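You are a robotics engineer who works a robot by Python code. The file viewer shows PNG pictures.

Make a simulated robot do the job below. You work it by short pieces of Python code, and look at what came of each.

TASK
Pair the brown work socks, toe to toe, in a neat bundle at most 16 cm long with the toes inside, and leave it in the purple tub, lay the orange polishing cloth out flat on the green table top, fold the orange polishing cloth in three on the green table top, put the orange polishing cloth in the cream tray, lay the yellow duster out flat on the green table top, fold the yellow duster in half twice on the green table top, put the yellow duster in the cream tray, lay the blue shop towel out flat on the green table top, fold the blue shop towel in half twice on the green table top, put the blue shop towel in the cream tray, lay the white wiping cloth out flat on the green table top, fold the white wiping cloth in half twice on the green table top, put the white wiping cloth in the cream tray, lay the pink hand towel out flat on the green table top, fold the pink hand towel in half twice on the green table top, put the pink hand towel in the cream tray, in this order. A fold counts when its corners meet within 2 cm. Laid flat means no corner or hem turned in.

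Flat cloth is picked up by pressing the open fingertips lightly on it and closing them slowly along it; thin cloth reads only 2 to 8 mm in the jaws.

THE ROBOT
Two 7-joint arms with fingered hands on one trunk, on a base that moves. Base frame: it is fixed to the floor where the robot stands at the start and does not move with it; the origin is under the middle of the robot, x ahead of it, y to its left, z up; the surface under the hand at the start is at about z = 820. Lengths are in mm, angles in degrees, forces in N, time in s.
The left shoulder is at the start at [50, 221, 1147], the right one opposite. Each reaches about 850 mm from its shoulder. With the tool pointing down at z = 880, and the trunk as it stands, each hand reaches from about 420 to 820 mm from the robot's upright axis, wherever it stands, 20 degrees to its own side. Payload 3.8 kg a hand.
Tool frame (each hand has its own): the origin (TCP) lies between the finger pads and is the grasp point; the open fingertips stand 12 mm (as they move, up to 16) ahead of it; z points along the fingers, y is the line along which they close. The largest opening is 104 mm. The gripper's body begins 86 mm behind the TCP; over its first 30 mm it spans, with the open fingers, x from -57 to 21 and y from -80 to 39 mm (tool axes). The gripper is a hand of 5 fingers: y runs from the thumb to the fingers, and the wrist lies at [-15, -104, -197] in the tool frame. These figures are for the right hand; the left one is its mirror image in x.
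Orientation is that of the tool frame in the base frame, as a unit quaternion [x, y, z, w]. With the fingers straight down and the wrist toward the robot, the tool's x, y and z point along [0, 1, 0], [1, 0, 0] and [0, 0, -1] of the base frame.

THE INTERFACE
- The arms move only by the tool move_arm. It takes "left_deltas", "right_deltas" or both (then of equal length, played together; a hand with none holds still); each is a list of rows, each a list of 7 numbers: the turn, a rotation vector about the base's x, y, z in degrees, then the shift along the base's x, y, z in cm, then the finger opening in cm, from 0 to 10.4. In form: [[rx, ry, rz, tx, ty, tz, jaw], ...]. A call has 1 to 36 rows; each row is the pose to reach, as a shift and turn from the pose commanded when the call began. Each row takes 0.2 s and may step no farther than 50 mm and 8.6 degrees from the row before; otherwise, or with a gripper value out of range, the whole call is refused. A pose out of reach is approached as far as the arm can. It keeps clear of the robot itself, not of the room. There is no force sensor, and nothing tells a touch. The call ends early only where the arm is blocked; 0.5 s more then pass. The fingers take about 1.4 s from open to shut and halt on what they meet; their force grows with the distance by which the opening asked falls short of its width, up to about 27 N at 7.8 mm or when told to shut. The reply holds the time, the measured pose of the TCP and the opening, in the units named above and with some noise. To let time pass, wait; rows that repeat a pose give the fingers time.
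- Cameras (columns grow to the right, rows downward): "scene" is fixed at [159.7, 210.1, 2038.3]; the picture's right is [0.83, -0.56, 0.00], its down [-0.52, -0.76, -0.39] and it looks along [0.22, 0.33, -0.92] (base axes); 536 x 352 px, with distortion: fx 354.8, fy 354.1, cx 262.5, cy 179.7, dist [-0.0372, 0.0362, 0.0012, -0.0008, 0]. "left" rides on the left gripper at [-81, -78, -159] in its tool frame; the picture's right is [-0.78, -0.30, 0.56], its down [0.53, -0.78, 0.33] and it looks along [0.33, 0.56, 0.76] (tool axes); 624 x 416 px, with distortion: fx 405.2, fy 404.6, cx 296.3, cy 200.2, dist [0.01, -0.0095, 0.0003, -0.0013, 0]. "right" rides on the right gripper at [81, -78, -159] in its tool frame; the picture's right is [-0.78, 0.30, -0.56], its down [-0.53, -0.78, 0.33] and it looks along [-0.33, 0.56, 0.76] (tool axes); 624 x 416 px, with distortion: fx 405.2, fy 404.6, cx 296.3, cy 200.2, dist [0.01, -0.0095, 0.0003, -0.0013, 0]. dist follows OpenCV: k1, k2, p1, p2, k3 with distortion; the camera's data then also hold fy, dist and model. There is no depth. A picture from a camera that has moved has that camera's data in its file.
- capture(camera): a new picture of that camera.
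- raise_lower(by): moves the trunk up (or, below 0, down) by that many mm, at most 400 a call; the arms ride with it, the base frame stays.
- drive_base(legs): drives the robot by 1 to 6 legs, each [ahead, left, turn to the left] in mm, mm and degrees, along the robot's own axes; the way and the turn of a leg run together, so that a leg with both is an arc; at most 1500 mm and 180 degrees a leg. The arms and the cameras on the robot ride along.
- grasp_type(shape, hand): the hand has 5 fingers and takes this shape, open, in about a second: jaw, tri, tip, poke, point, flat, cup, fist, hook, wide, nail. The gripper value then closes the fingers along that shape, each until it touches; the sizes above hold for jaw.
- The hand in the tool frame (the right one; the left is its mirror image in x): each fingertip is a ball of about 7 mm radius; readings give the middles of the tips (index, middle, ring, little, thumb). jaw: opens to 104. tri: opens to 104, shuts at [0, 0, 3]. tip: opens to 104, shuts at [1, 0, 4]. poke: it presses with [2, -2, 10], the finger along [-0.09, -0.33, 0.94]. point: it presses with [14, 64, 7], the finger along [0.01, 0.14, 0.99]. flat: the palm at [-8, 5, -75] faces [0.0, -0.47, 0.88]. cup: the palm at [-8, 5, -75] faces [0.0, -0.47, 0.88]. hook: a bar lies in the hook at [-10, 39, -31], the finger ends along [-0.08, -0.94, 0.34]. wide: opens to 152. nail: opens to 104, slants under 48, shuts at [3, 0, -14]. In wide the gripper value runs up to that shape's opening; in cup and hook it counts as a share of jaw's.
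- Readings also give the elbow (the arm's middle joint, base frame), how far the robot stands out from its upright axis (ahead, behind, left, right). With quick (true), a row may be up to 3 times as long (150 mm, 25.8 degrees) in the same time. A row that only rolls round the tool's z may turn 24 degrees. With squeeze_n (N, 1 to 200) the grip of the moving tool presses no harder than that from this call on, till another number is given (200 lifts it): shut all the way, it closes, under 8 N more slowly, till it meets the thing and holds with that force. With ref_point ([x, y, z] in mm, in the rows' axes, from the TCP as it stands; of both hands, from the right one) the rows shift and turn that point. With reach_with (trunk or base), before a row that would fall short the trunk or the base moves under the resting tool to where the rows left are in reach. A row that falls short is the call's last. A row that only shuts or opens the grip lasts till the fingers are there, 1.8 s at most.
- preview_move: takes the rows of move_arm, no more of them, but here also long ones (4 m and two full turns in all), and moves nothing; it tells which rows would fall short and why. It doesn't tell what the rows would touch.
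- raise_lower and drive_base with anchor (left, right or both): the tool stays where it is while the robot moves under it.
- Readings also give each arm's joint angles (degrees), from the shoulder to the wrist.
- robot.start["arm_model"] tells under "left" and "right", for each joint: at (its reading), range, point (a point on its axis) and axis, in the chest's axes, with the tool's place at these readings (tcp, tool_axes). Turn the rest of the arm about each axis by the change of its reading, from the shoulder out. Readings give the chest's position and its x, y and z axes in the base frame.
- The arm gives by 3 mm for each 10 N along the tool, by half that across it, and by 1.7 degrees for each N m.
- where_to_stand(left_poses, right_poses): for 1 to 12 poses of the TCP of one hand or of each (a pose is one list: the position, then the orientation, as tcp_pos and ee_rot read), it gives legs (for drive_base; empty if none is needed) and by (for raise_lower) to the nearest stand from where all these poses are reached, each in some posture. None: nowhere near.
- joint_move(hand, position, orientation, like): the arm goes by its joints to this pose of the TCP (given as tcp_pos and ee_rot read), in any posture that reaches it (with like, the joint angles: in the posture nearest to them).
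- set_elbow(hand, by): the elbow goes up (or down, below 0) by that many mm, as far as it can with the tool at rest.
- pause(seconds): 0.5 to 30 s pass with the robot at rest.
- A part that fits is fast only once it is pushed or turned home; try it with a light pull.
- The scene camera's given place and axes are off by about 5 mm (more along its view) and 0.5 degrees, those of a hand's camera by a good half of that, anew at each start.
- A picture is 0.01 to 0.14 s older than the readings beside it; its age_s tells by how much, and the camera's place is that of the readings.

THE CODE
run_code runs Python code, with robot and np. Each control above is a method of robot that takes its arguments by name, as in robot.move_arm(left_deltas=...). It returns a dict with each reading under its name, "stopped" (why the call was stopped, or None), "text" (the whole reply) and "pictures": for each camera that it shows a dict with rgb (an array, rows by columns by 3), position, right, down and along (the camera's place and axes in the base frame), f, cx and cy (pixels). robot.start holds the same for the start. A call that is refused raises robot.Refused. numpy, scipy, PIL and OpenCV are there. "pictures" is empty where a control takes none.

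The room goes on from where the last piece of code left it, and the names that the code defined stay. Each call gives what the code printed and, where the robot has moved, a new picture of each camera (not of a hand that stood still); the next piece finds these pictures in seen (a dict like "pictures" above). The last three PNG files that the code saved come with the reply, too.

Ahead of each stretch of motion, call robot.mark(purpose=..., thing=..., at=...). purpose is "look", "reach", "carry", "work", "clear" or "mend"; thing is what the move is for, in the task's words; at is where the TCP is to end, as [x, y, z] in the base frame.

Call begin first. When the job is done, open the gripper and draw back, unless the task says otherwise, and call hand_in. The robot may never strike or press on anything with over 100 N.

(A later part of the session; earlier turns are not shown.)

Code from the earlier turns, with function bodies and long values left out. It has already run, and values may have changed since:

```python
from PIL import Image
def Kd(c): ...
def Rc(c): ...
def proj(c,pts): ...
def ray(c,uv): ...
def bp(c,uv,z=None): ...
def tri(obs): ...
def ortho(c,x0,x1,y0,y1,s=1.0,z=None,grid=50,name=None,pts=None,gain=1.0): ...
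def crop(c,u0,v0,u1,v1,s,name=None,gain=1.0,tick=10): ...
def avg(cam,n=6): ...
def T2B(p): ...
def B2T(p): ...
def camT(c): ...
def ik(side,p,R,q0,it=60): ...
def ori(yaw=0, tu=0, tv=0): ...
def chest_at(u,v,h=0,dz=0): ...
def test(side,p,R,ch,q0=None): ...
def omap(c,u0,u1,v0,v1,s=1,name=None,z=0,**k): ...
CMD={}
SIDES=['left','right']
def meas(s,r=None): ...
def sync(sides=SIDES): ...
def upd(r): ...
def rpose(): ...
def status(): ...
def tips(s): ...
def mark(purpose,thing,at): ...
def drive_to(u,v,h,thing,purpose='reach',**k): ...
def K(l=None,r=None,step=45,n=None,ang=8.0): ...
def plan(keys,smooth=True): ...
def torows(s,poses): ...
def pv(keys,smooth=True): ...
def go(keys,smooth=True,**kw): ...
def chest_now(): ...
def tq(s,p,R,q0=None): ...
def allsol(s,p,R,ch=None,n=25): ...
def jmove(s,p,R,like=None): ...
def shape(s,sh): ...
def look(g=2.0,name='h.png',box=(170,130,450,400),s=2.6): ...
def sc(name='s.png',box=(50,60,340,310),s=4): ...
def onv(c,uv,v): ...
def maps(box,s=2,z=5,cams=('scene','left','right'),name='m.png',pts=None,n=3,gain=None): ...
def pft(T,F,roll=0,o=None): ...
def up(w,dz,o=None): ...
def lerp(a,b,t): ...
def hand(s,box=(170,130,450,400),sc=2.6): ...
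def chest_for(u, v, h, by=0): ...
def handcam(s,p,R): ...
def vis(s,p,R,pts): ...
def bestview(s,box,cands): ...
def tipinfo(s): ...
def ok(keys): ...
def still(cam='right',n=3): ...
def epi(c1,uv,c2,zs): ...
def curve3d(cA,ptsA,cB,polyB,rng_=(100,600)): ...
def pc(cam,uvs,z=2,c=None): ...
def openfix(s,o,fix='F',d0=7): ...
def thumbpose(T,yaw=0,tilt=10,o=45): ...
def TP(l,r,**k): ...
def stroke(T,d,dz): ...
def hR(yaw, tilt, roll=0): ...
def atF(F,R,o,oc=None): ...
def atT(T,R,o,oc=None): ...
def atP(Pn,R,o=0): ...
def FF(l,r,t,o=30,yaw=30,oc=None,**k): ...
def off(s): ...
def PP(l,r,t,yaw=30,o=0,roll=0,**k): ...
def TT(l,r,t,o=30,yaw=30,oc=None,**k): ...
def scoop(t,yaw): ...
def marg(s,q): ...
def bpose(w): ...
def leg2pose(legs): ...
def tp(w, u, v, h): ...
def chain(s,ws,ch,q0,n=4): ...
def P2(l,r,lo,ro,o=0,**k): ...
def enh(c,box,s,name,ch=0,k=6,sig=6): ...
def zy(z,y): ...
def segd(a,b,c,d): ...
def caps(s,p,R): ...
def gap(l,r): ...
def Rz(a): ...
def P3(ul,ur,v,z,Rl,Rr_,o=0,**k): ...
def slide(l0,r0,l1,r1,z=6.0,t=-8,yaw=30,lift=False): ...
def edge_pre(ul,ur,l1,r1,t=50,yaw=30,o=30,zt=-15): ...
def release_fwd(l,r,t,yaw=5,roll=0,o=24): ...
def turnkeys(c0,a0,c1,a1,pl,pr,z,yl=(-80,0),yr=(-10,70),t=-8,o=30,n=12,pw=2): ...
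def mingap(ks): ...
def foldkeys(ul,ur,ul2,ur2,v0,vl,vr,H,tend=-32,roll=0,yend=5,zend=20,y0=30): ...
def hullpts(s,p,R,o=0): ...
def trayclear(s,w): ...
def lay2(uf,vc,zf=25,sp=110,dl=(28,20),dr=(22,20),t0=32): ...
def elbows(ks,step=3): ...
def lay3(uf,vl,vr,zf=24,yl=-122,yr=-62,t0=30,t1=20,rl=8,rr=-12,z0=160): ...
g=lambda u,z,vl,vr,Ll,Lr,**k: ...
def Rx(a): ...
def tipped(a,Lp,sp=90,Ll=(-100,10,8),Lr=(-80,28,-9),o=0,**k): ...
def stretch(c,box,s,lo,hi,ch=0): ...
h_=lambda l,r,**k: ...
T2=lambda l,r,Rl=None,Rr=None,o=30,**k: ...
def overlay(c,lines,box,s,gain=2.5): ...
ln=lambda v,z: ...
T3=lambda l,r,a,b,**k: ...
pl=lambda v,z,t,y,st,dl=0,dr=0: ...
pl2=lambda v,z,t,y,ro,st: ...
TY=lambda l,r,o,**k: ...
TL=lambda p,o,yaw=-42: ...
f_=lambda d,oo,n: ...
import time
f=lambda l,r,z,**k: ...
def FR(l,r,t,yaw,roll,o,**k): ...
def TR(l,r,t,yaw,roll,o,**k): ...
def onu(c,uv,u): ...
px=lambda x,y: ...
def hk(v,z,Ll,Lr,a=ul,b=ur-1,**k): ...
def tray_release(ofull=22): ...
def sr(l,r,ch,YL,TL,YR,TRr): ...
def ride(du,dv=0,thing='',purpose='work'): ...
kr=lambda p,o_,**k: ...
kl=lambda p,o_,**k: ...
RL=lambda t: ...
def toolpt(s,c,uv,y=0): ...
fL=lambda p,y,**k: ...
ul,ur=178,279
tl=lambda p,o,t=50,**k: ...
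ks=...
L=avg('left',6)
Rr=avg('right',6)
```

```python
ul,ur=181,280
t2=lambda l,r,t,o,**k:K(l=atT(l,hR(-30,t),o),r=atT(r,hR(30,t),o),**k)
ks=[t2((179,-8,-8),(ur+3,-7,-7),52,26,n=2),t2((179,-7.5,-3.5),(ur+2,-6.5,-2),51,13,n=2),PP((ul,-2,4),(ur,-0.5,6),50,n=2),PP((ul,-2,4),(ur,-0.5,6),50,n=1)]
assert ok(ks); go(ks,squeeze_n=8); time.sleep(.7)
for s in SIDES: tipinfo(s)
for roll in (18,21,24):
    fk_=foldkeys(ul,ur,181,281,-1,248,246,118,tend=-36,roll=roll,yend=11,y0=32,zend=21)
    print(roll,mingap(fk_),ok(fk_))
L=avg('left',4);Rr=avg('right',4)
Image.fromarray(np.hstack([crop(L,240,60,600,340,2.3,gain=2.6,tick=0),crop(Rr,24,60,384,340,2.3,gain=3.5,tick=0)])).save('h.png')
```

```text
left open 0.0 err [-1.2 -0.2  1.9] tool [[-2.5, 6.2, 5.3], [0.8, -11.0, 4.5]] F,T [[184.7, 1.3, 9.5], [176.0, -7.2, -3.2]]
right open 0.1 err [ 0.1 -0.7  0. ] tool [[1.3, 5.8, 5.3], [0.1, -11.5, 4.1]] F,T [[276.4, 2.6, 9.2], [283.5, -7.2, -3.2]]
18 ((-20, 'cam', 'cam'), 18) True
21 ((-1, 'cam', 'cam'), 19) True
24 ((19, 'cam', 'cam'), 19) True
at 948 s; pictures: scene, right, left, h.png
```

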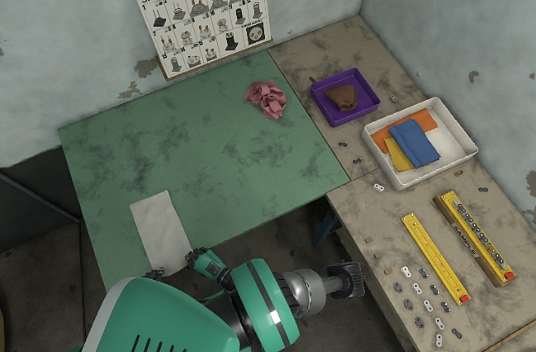

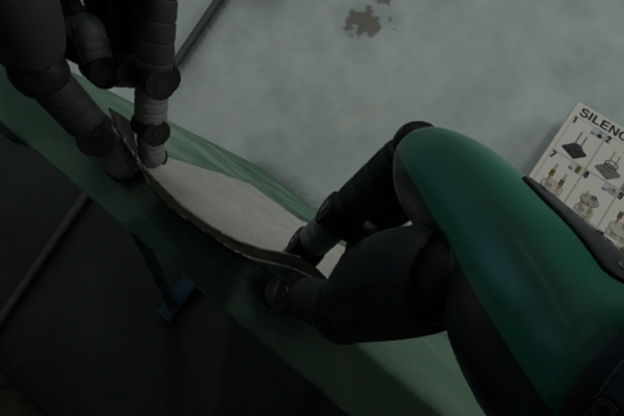

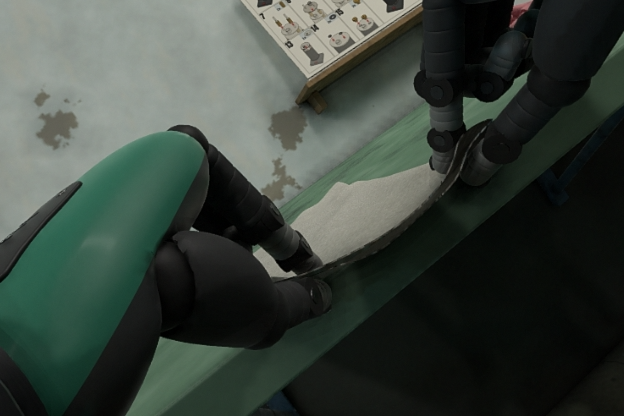

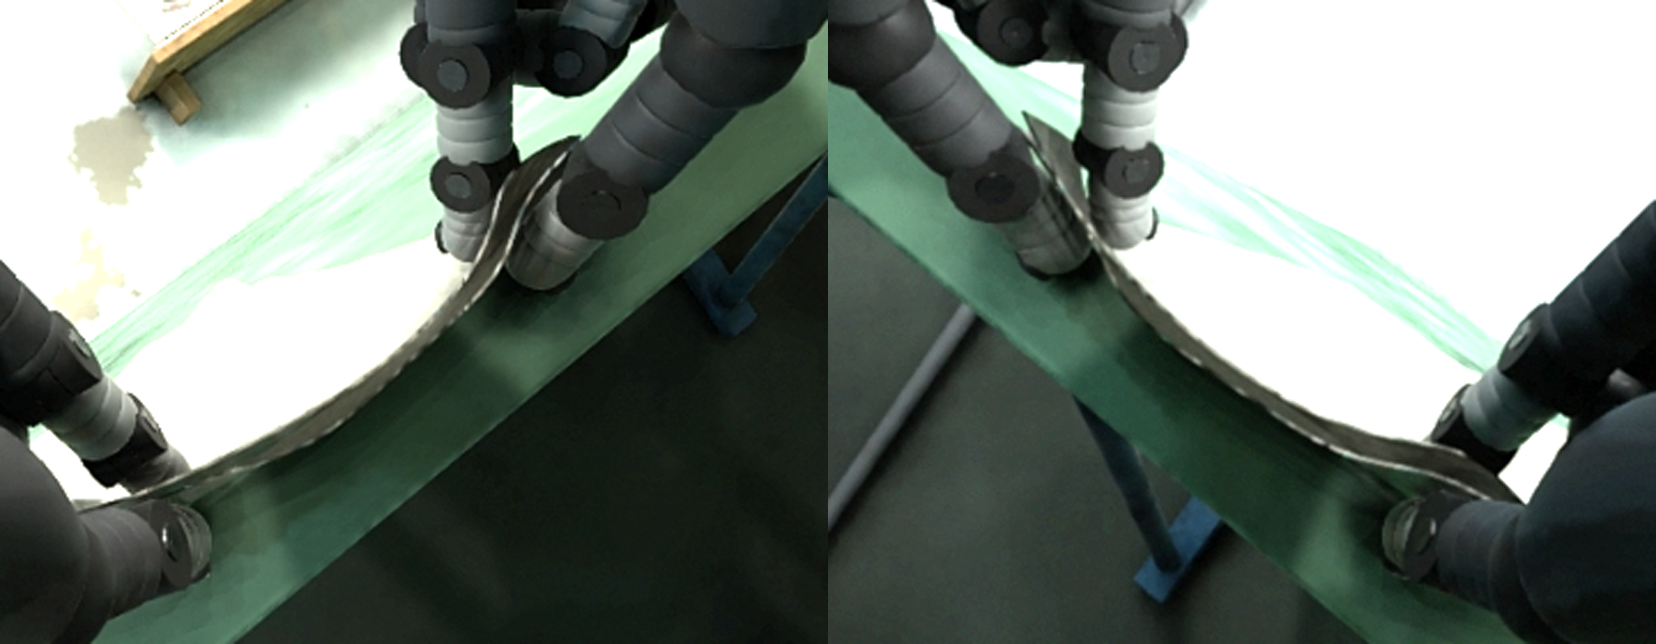

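```python
mark('work','white wiping cloth',(281,246,21))
fk_=foldkeys(ul,ur,181,281,-1,248,246,112,tend=-36,roll=24,yend=11,y0=32,zend=21)
assert ok(fk_)
go(fk_[:4])
L=avg('left',4);Rr=avg('right',4);S=avg('scene',5)
Image.fromarray(np.hstack([crop(L,0,0,624,416,1.35,gain=1.7,tick=40),crop(Rr,0,0,624,416,1.35,gain=2.2,tick=40)])).save('h.png')
Image.fromarray(np.hstack([omap(c,120,340,90,310,2.6,z=3,gain=g_) for c,g_ in ((S,1.25),(L,1.6),(Rr,2.1))])).save('m.png')
```

```text
at 955 s; pictures: scene, right, left, h.png, m.png
```

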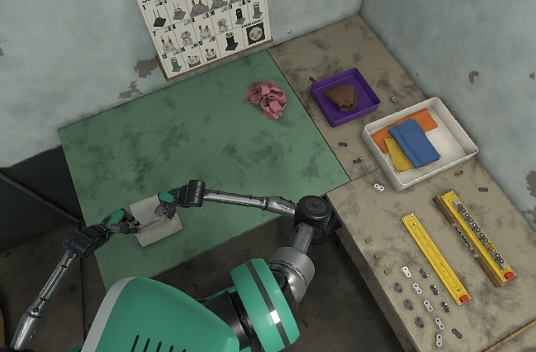

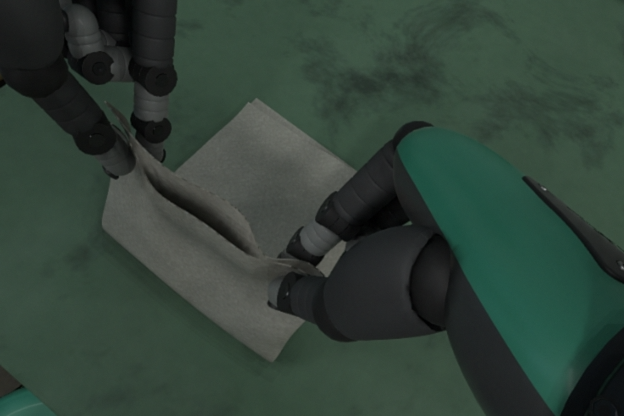

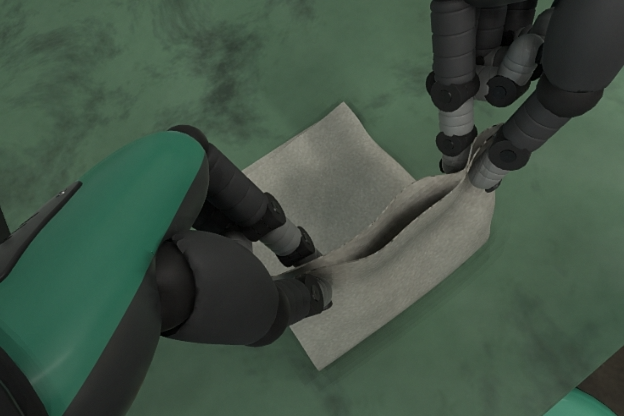

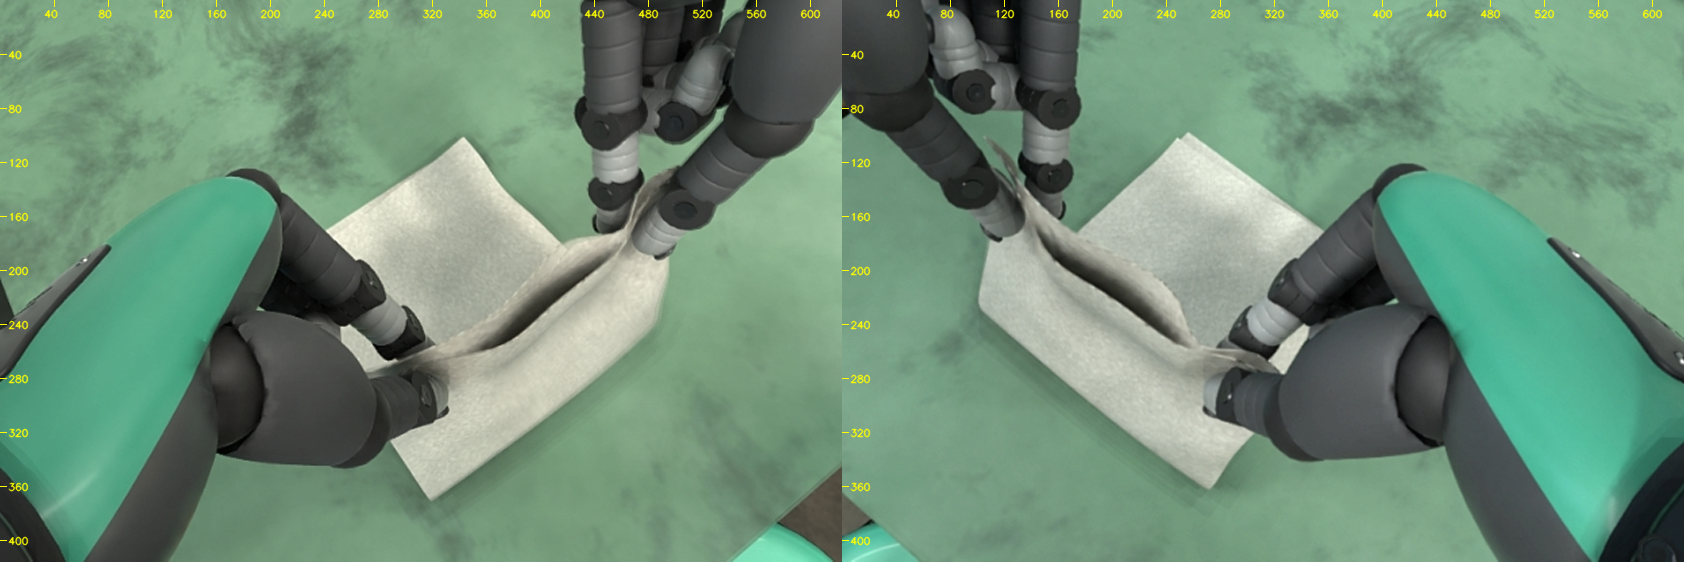

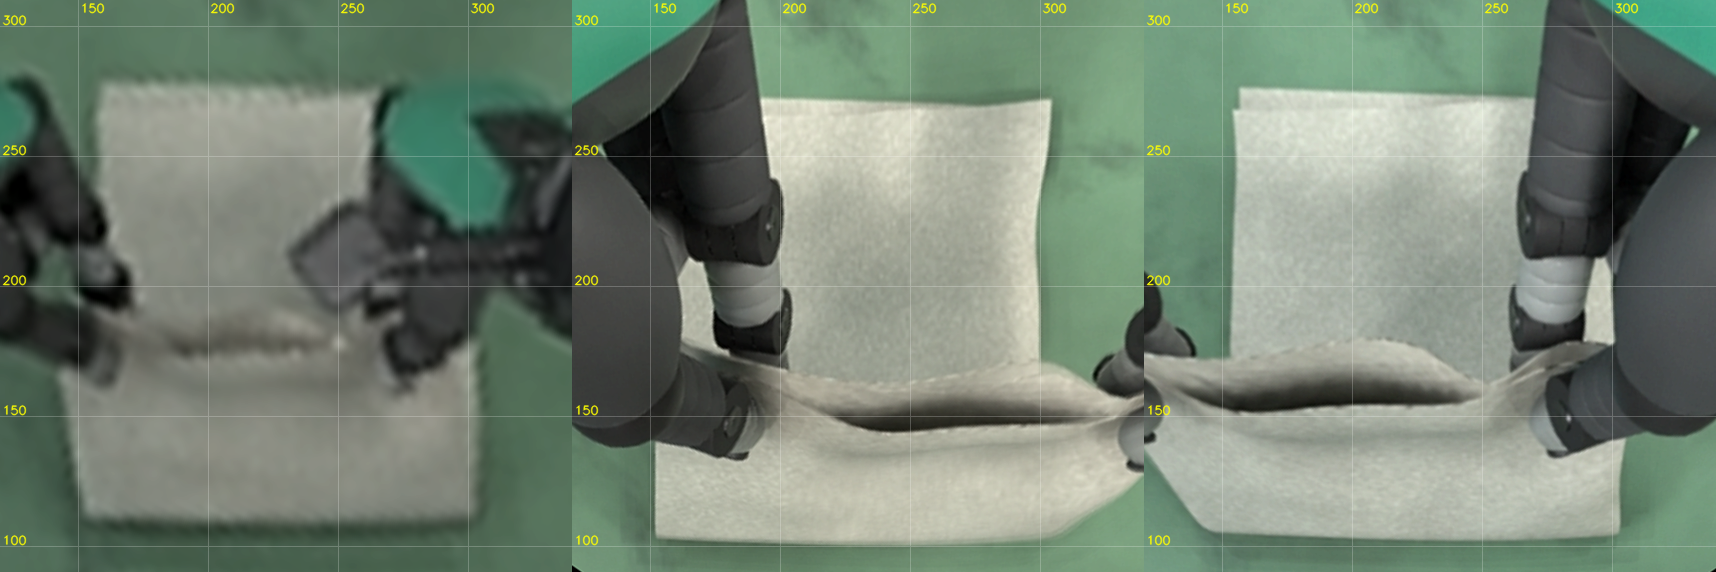

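```python
fl,fr=(180,242,21),(281,241,21)
fk_=foldkeys(ul,ur,fl[0],fr[0],-1,fl[1],fr[1],112,tend=-36,roll=24,yend=11,y0=32,zend=21)
ks=fk_[4:]; print(mingap(ks)); assert ok(ks)
go(ks)
L=avg('left',4);Rr=avg('right',4);S=avg('scene',5)
Image.fromarray(np.hstack([crop(L,0,0,624,416,1.35,gain=1.7,tick=40),crop(Rr,0,0,624,416,1.35,gain=2.2,tick=40)])).save('h.png')
Image.fromarray(np.hstack([omap(c,120,340,90,310,2.6,z=6,gain=g_) for c,g_ in ((S,1.25),(L,1.6),(Rr,2.1))])).save('m.png')
```

```text
((20, 'cam', 'cam'), 8)
at 965 s; pictures: scene, right, left, h.png, m.png
```

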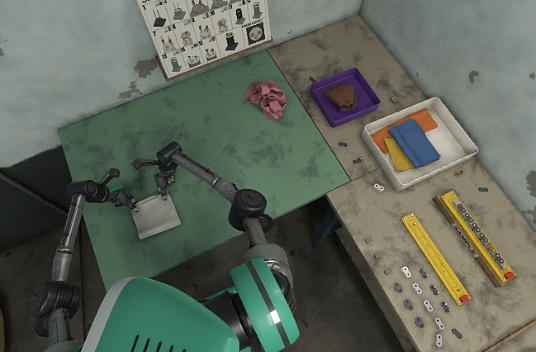

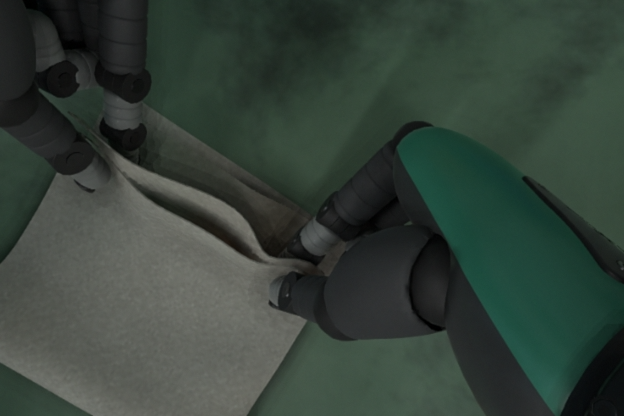

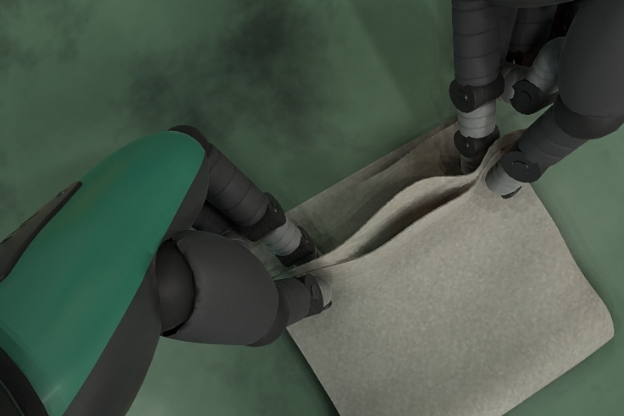

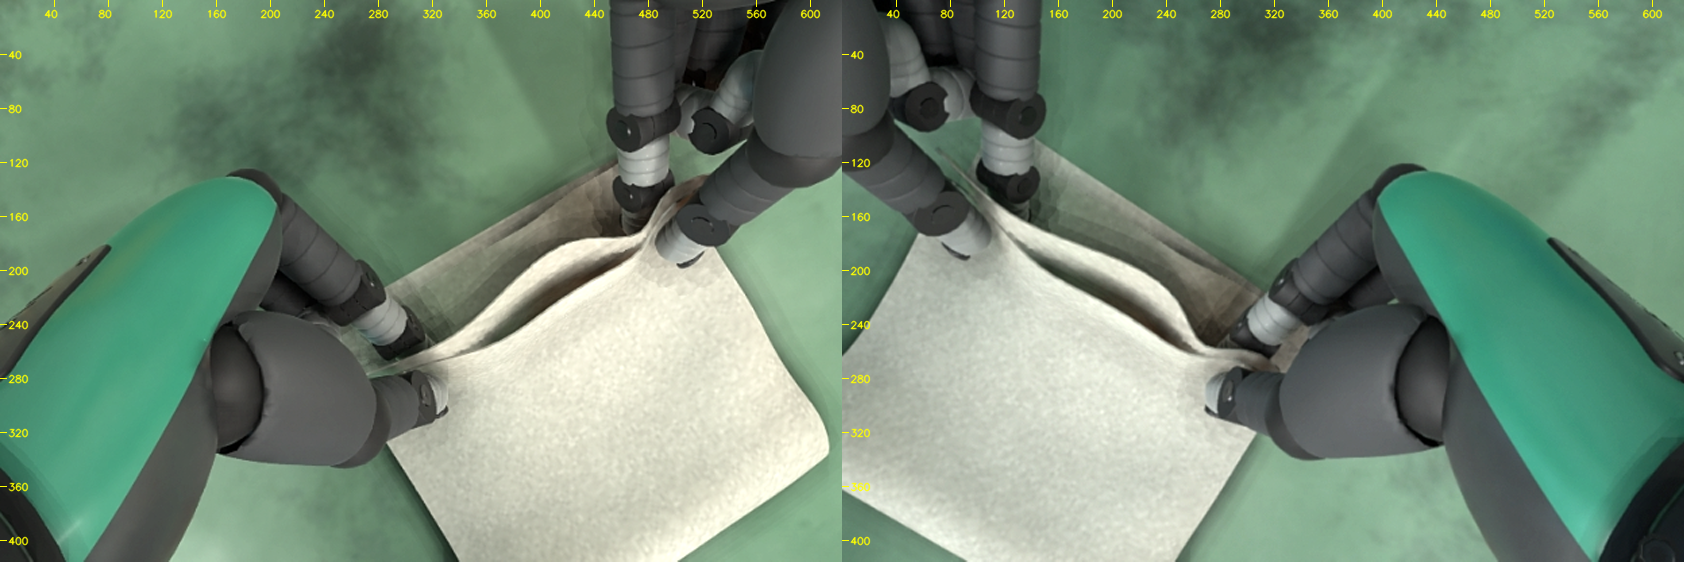

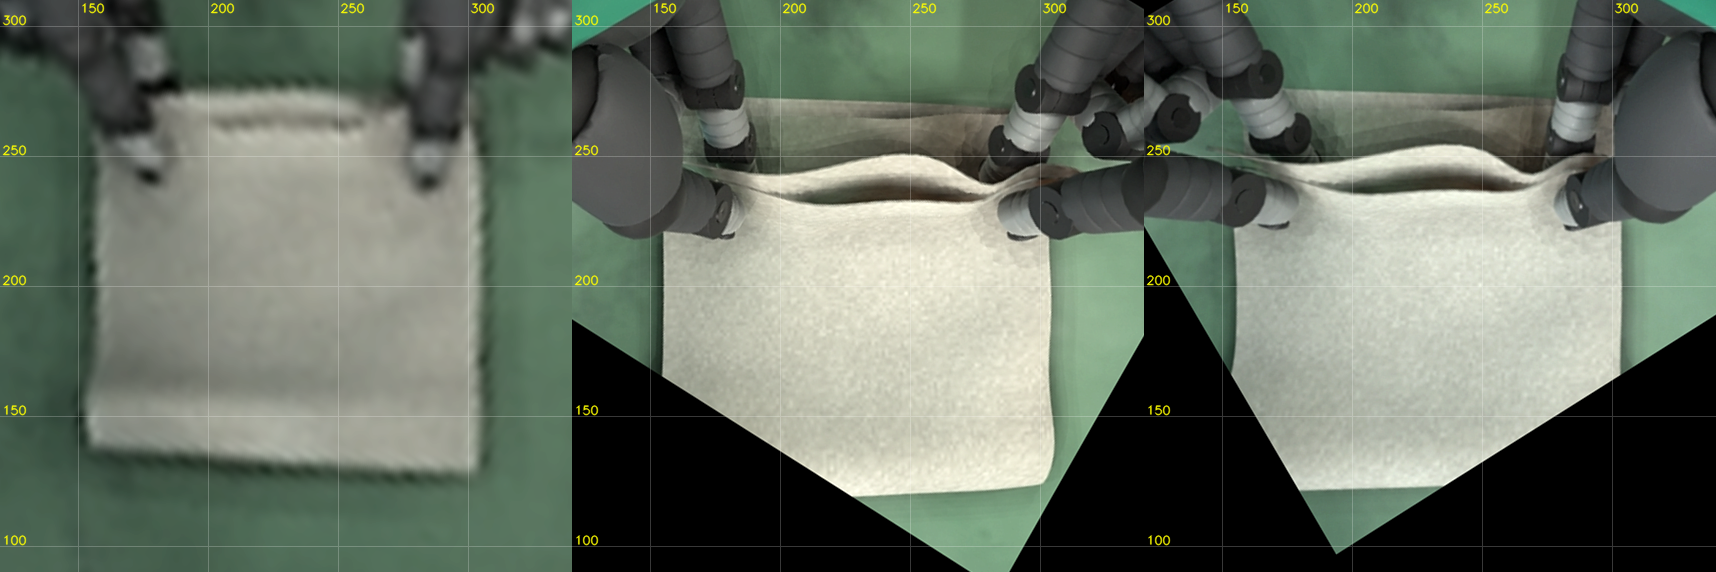

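```python
def release2(l,r,t=-36,yaw=11,roll=24):
    Rl,Rr_=hR(-yaw,t,roll),hR(yaw,t,-roll)
    Fl=np.array(l)+Rl[:,1]*7; Fr=np.array(r)+Rr_[:,1]*7
    f=lambda d,oo,n:K(l=atF(Fl+d,Rl,oo),r=atF(Fr+d,Rr_,oo),n=n)
    return [f(np.array([0,1,0]),16,3),f(np.array([0,45,-1]),16,5),f(np.array([0,52,24]),24,2)]
mark('clear','white wiping cloth',(281,290,50))
ks=release2(fl,fr); print(mingap(ks)); assert ok(ks); go(ks)
L=avg('left',4);Rr=avg('right',4);S=avg('scene',5)
Image.fromarray(np.hstack([crop(L,0,0,624,416,1.35,gain=1.7,tick=40),crop(Rr,0,0,624,416,1.35,gain=2.2,tick=40)])).save('h.png')
Image.fromarray(np.hstack([omap(c,120,340,90,310,2.6,z=6,gain=g_) for c,g_ in ((S,1.25),(L,1.6),(Rr,2.1))])).save('m.png')
```

```text
((22, 'cam', 'cam'), 0)
at 969 s; pictures: scene, right, left, h.png, m.png
```

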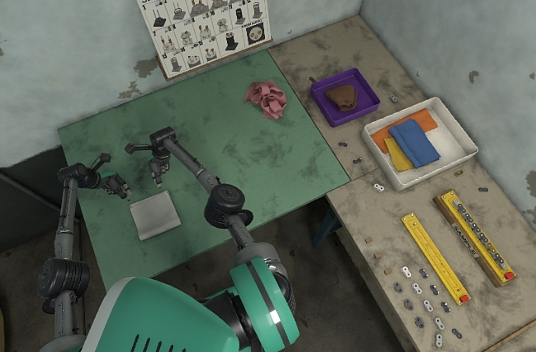

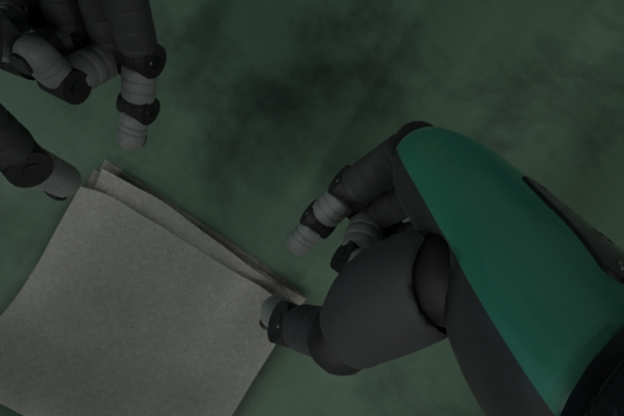

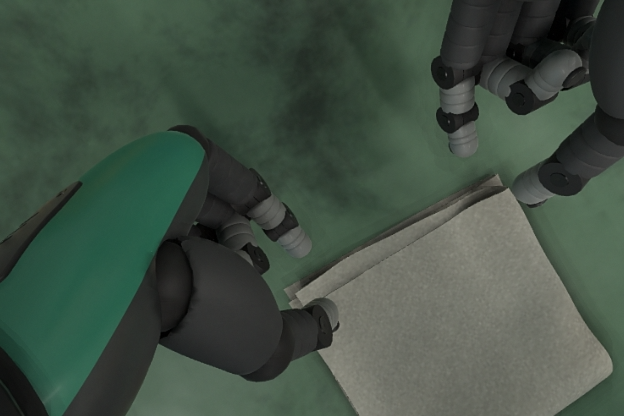

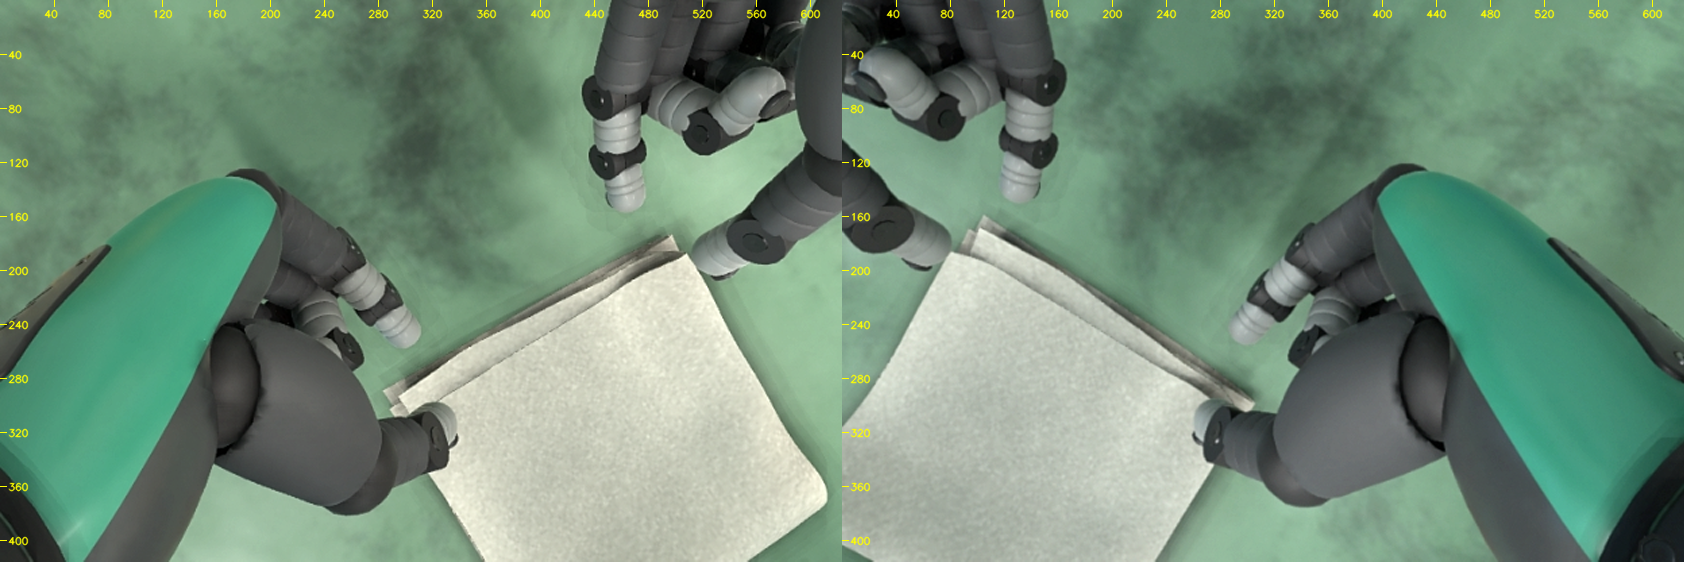

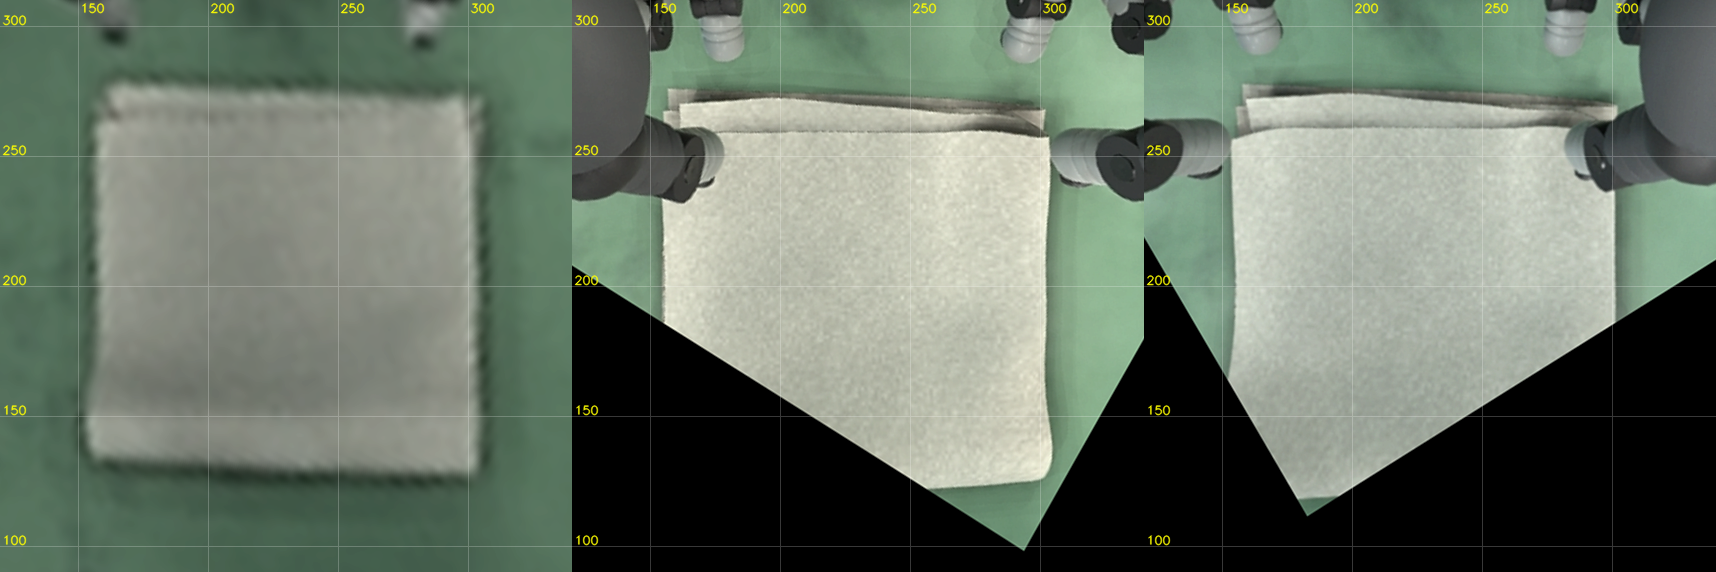

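```python
mark('work','white wiping cloth',(162,135,28))
ks=[K(l=atF((172,235,58),hR(-24,-22,14),30),r=atF((290,240,58),hR(24,-22,-14),30),step=30),
    K(l=atF((172,139,38),hR(-36,-8,4),36),r=atF((288,165,45),hR(38,-8,-4),36),step=30),
    K(l=atF((172,139,20),hR(-36,-8,4),36),n=3),K(l=atF((173,151,19),hR(-36,-8,4),36),n=3),K(l=atF((173,154,40),hR(-36,-8,4),36),n=2)]
print(mingap(ks)); assert ok(ks); go(ks)
L=avg('left',4);Rr=avg('right',4);S=avg('scene',5)
Image.fromarray(np.hstack([crop(L,0,0,624,416,1.35,gain=1.7,tick=40),crop(Rr,0,0,624,416,1.35,gain=2.2,tick=40)])).save('h.png')
Image.fromarray(np.hstack([omap(c,120,340,90,310,2.6,z=5,gain=g_) for c,g_ in ((S,1.25),(L,1.6),(Rr,2.1))])).save('m.png')
```

```text
((18, 'cam', 'cam'), 2)
at 972 s; pictures: scene, right, left, h.png, m.png
```

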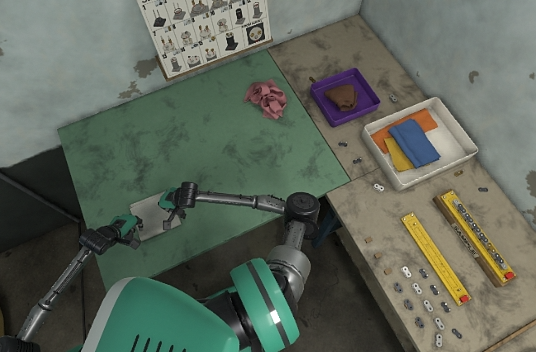

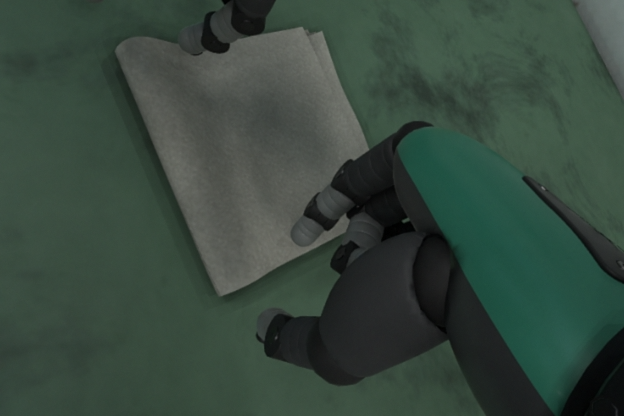

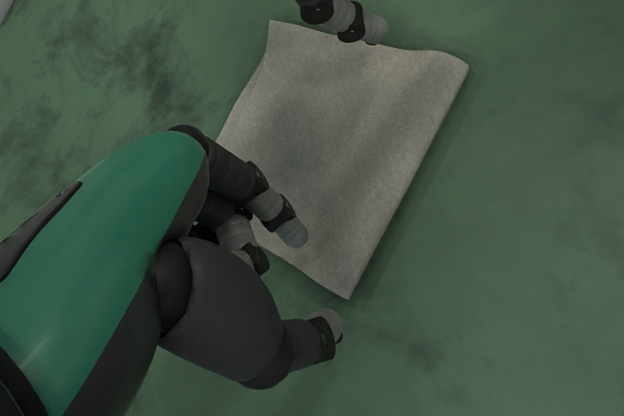

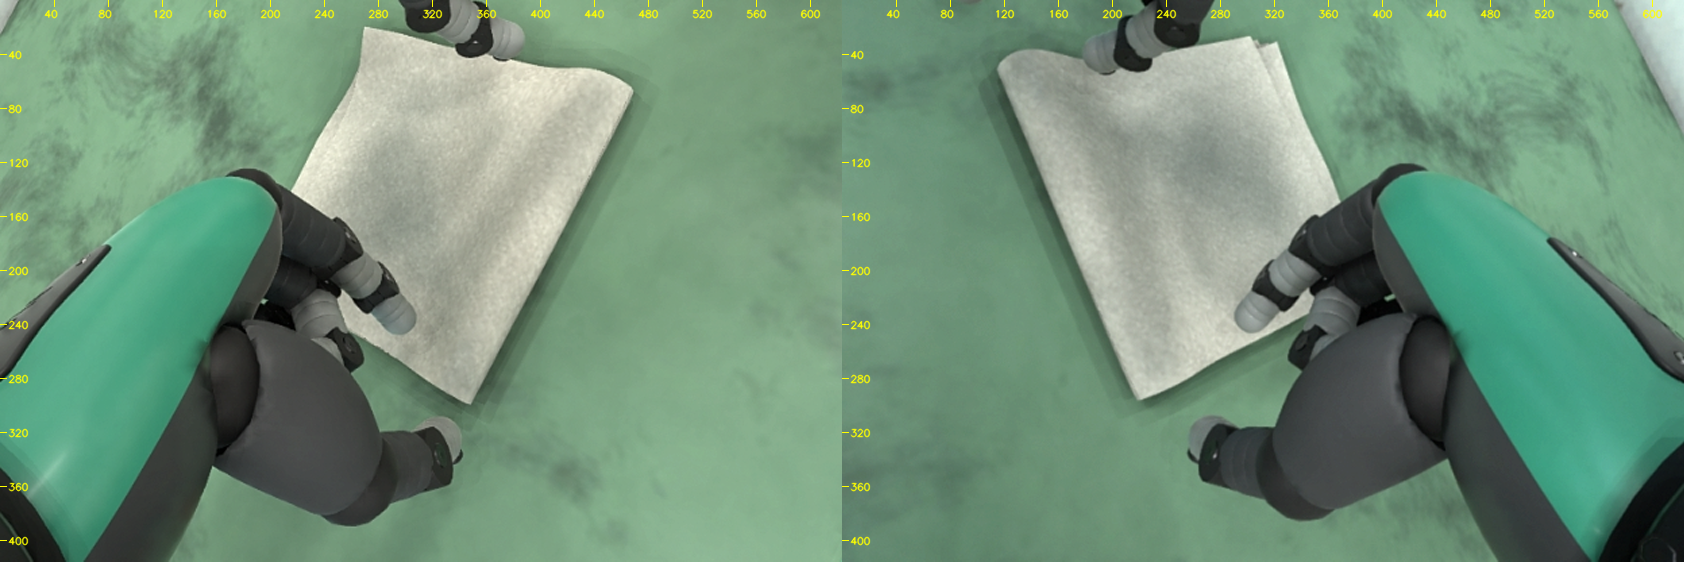

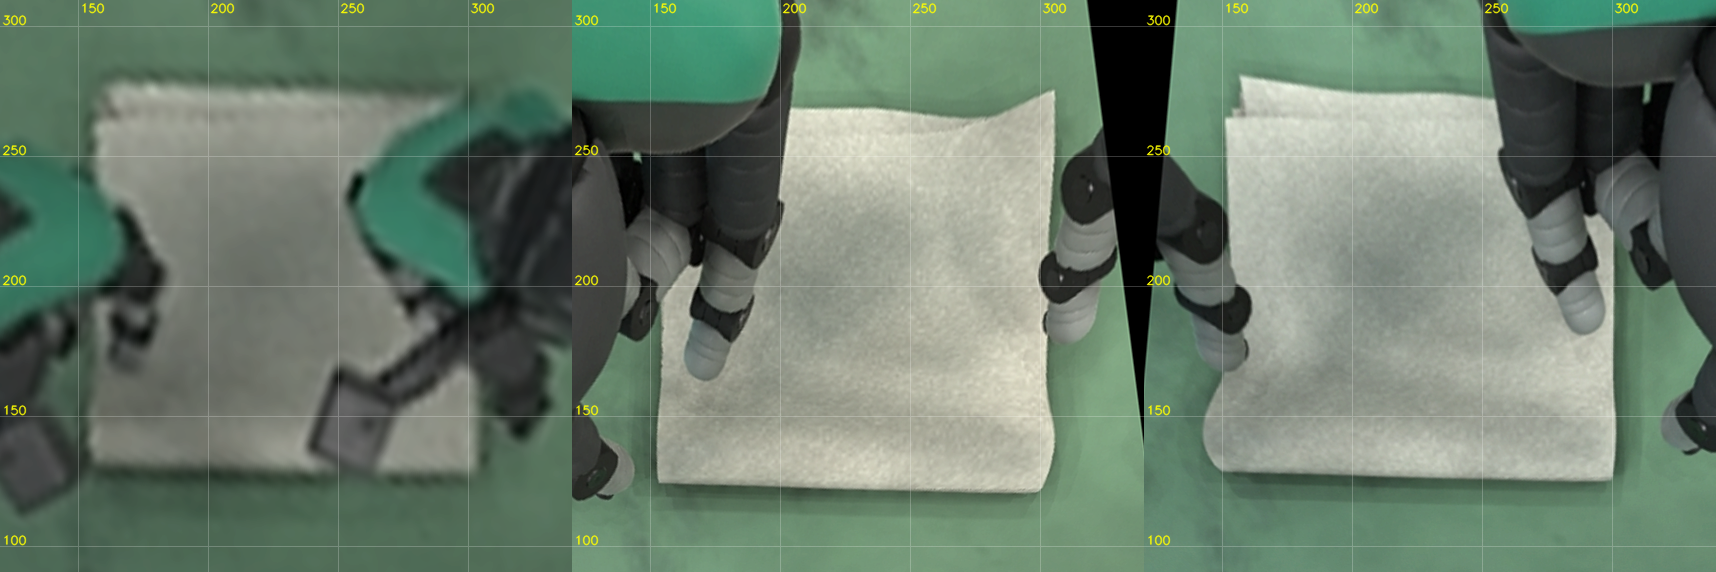

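```python
def mavg(n=8):
    rs=[robot.capture(camera='left') for _ in range(n)]
    out={}
    for s in SIDES:
        p=np.mean([meas(s,r)[0] for r in rs],0); T=np.mean([np.array(r[s+'_fingertips'])@meas(s,r)[1].T+meas(s,r)[0] for r in rs],0)
        out[s]=(p-CMD[s][0]).round(1),T[[0,4]].round(1)
    return out
print(mavg())
Rr=avg('right',12)
crop(Rr,280,10,350,70,14,'a.png',gain=2.6,tick=5);
```

```text
Traceback (most recent call last):
  File "code344", line 8, in <module>
    print(mavg())
          ~~~~^^
  File "code344", line 5, in mavg
    p=np.mean([meas(s,r)[0] for r in rs],0); T=np.mean([np.array(r[s+'_fingertips'])@meas(s,r)[1].T+meas(s,r)[0] for r in rs],0)
               ~~~~^^^^^
  File "code5", line 7, in meas
    return B2T(r[s+'_tcp_pos']), RT.T@Rot.from_quat(r[s+'_ee_rot']).as_matrix()
               ~^^^^^^^^^^^^^^
KeyError: 'left_tcp_pos'
at 972 s; pictures: none, as the robot has not moved
```

```python
for s in SIDES: tipinfo(s)
Rr=avg('right',12)
crop(Rr,280,10,350,70,14,'a.png',gain=2.6,tick=5);
```

```text
left open 34.2 err [0.2 0.2 2.3] tool [[-0.8, 25.1, 3.4], [0.1, -24.9, 3.1]] F,T [[173.8, 154.0, 42.9], [144.3, 114.3, 50.1]]
right open 33.1 err [ 0.4 -0.9 -0.6] tool [[0.5, 24.7, 4.9], [-0.3, -24.5, 3.0]] F,T [[288.3, 163.5, 43.6], [318.7, 125.8, 52.2]]
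at 972 s; pictures: a.png
```

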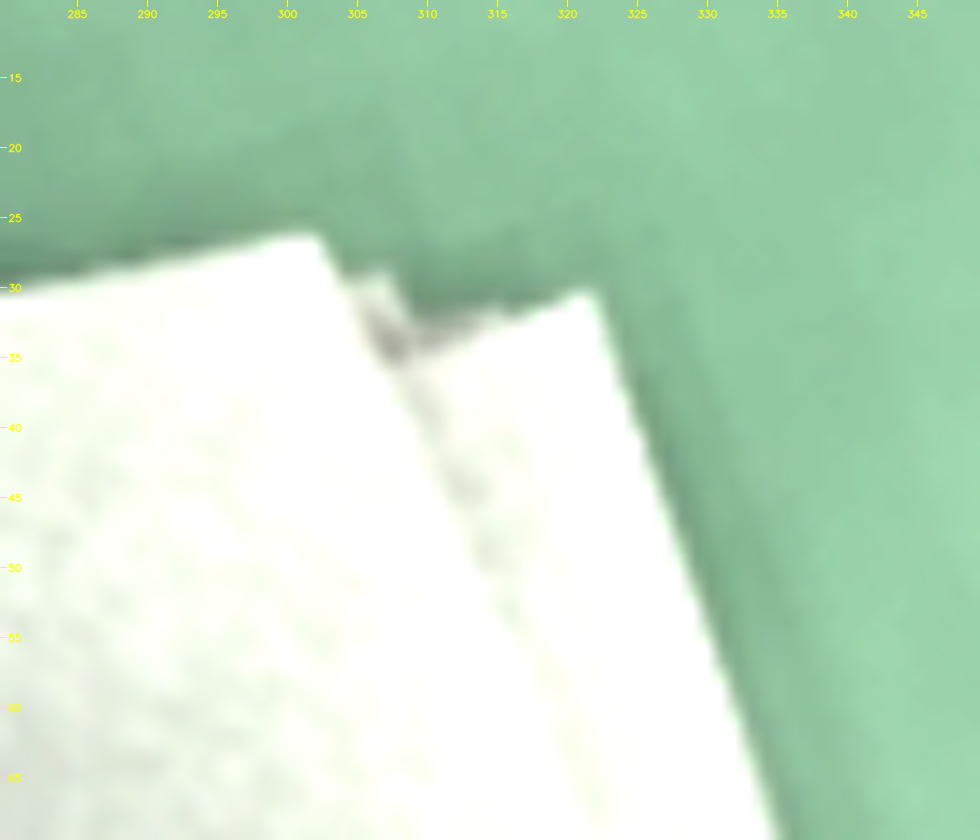

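```python
mark('work','white wiping cloth',(163,235,22))
Rl_=hR(-36,-8,4)
ks=[K(l=atF((174,232,26),Rl_,36),step=35),K(l=atF((174,236,12.8),Rl_,36),n=3),K(l=atF((174,236,12.8),Rl_,36),n=1),K(l=atF((175,245,12.8),Rl_,36),n=3),K(l=atF((175,245,12.8),Rl_,36),n=1)]
k_=[K(l=k['left'],r=CMD['right']) for k in ks]; print(mingap(k_)); assert ok(ks); go(ks)
tipinfo('left')
Rr=avg('right',8);S=avg('scene',5)
a=crop(Rr,270,5,360,75,9,gain=2.3,tick=10)
Image.fromarray(a).save('a.png')
Image.fromarray(np.hstack([omap(c,120,340,90,310,2.6,z=5,gain=g_) for c,g_ in ((S,1.25),(Rr,2.1))])).save('m.png')
```

```text
((53, 'cam', 'cam'), 0)
left open 34.2 err [-0.5  1.6  1.4] tool [[-0.8, 25.1, 3.4], [0.1, -24.9, 3.1]] F,T [[175.1, 246.4, 14.7], [145.5, 206.8, 22.1]]
at 975 s; pictures: scene, left, a.png, m.png
```

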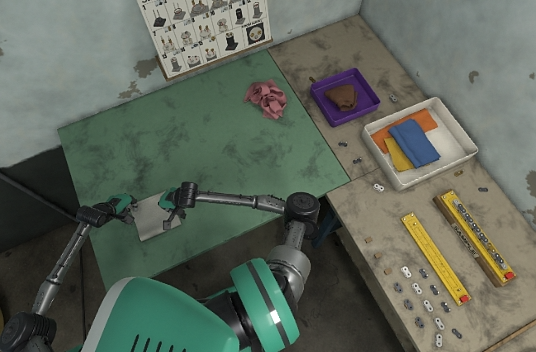

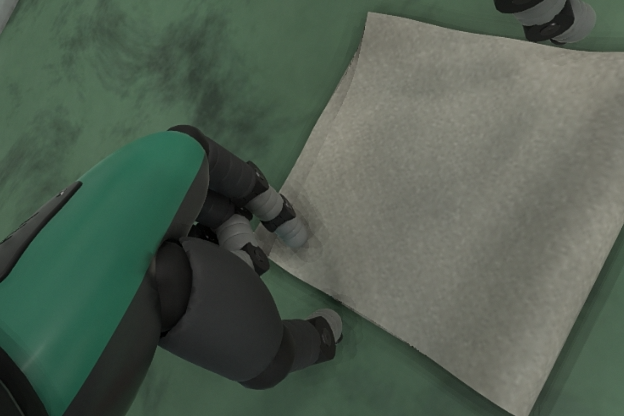

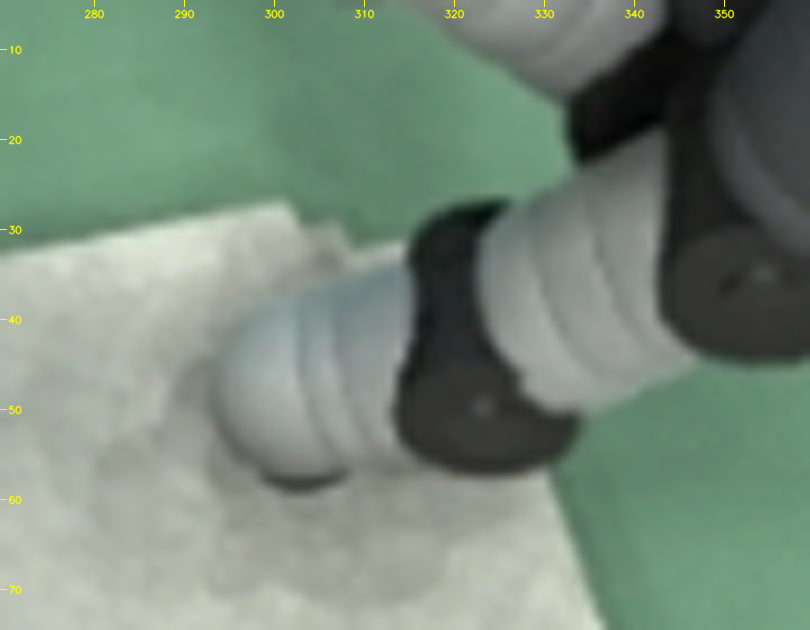

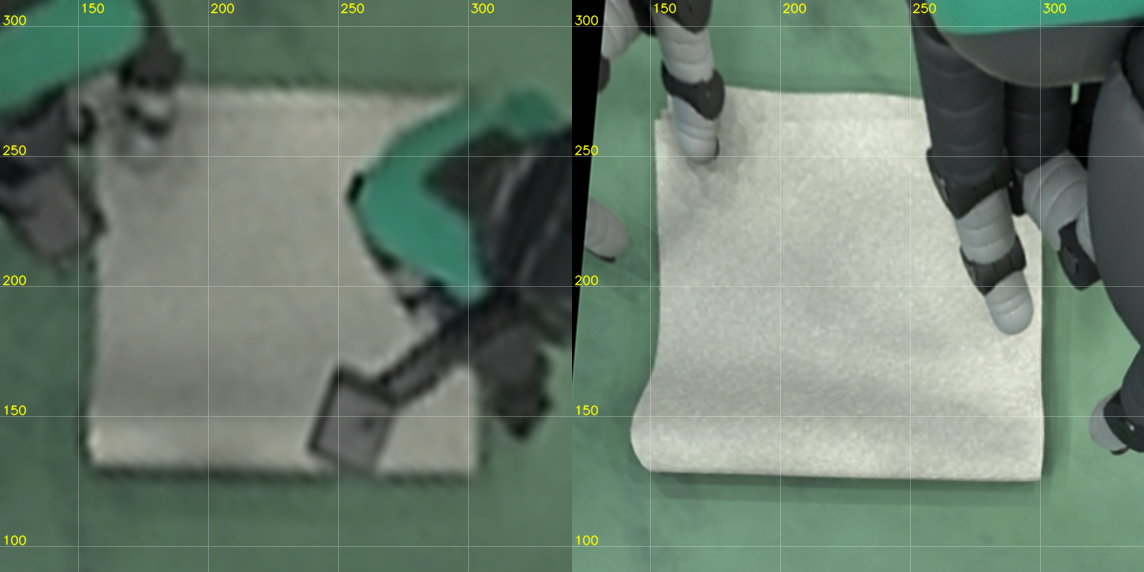

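```python
ks=[K(l=atF((175,244,11.5),Rl_,36),n=1),K(l=atF((175,244,11.5),Rl_,36),n=1),K(l=atF((175.5,251,11.5),Rl_,36),n=3),K(l=atF((175.5,251,11.5),Rl_,36),n=1)]
go(ks)
tipinfo('left')
Rr=avg('right',8);S=avg('scene',5)
a=crop(Rr,270,5,360,75,9,gain=2.3,tick=10)
Image.fromarray(a).save('a.png')
Image.fromarray(np.hstack([omap(c,120,340,90,310,2.6,z=5,gain=g_) for c,g_ in ((S,1.25),(Rr,2.1))])).save('m.png')
```

```text
left open 34.2 err [-1.9  0.9  1.8] tool [[-0.8, 25.1, 3.4], [0.1, -24.9, 3.1]] F,T [[174.2, 251.7, 13.8], [144.6, 212.1, 21.2]]
at 976 s; pictures: scene, left, a.png, m.png
```

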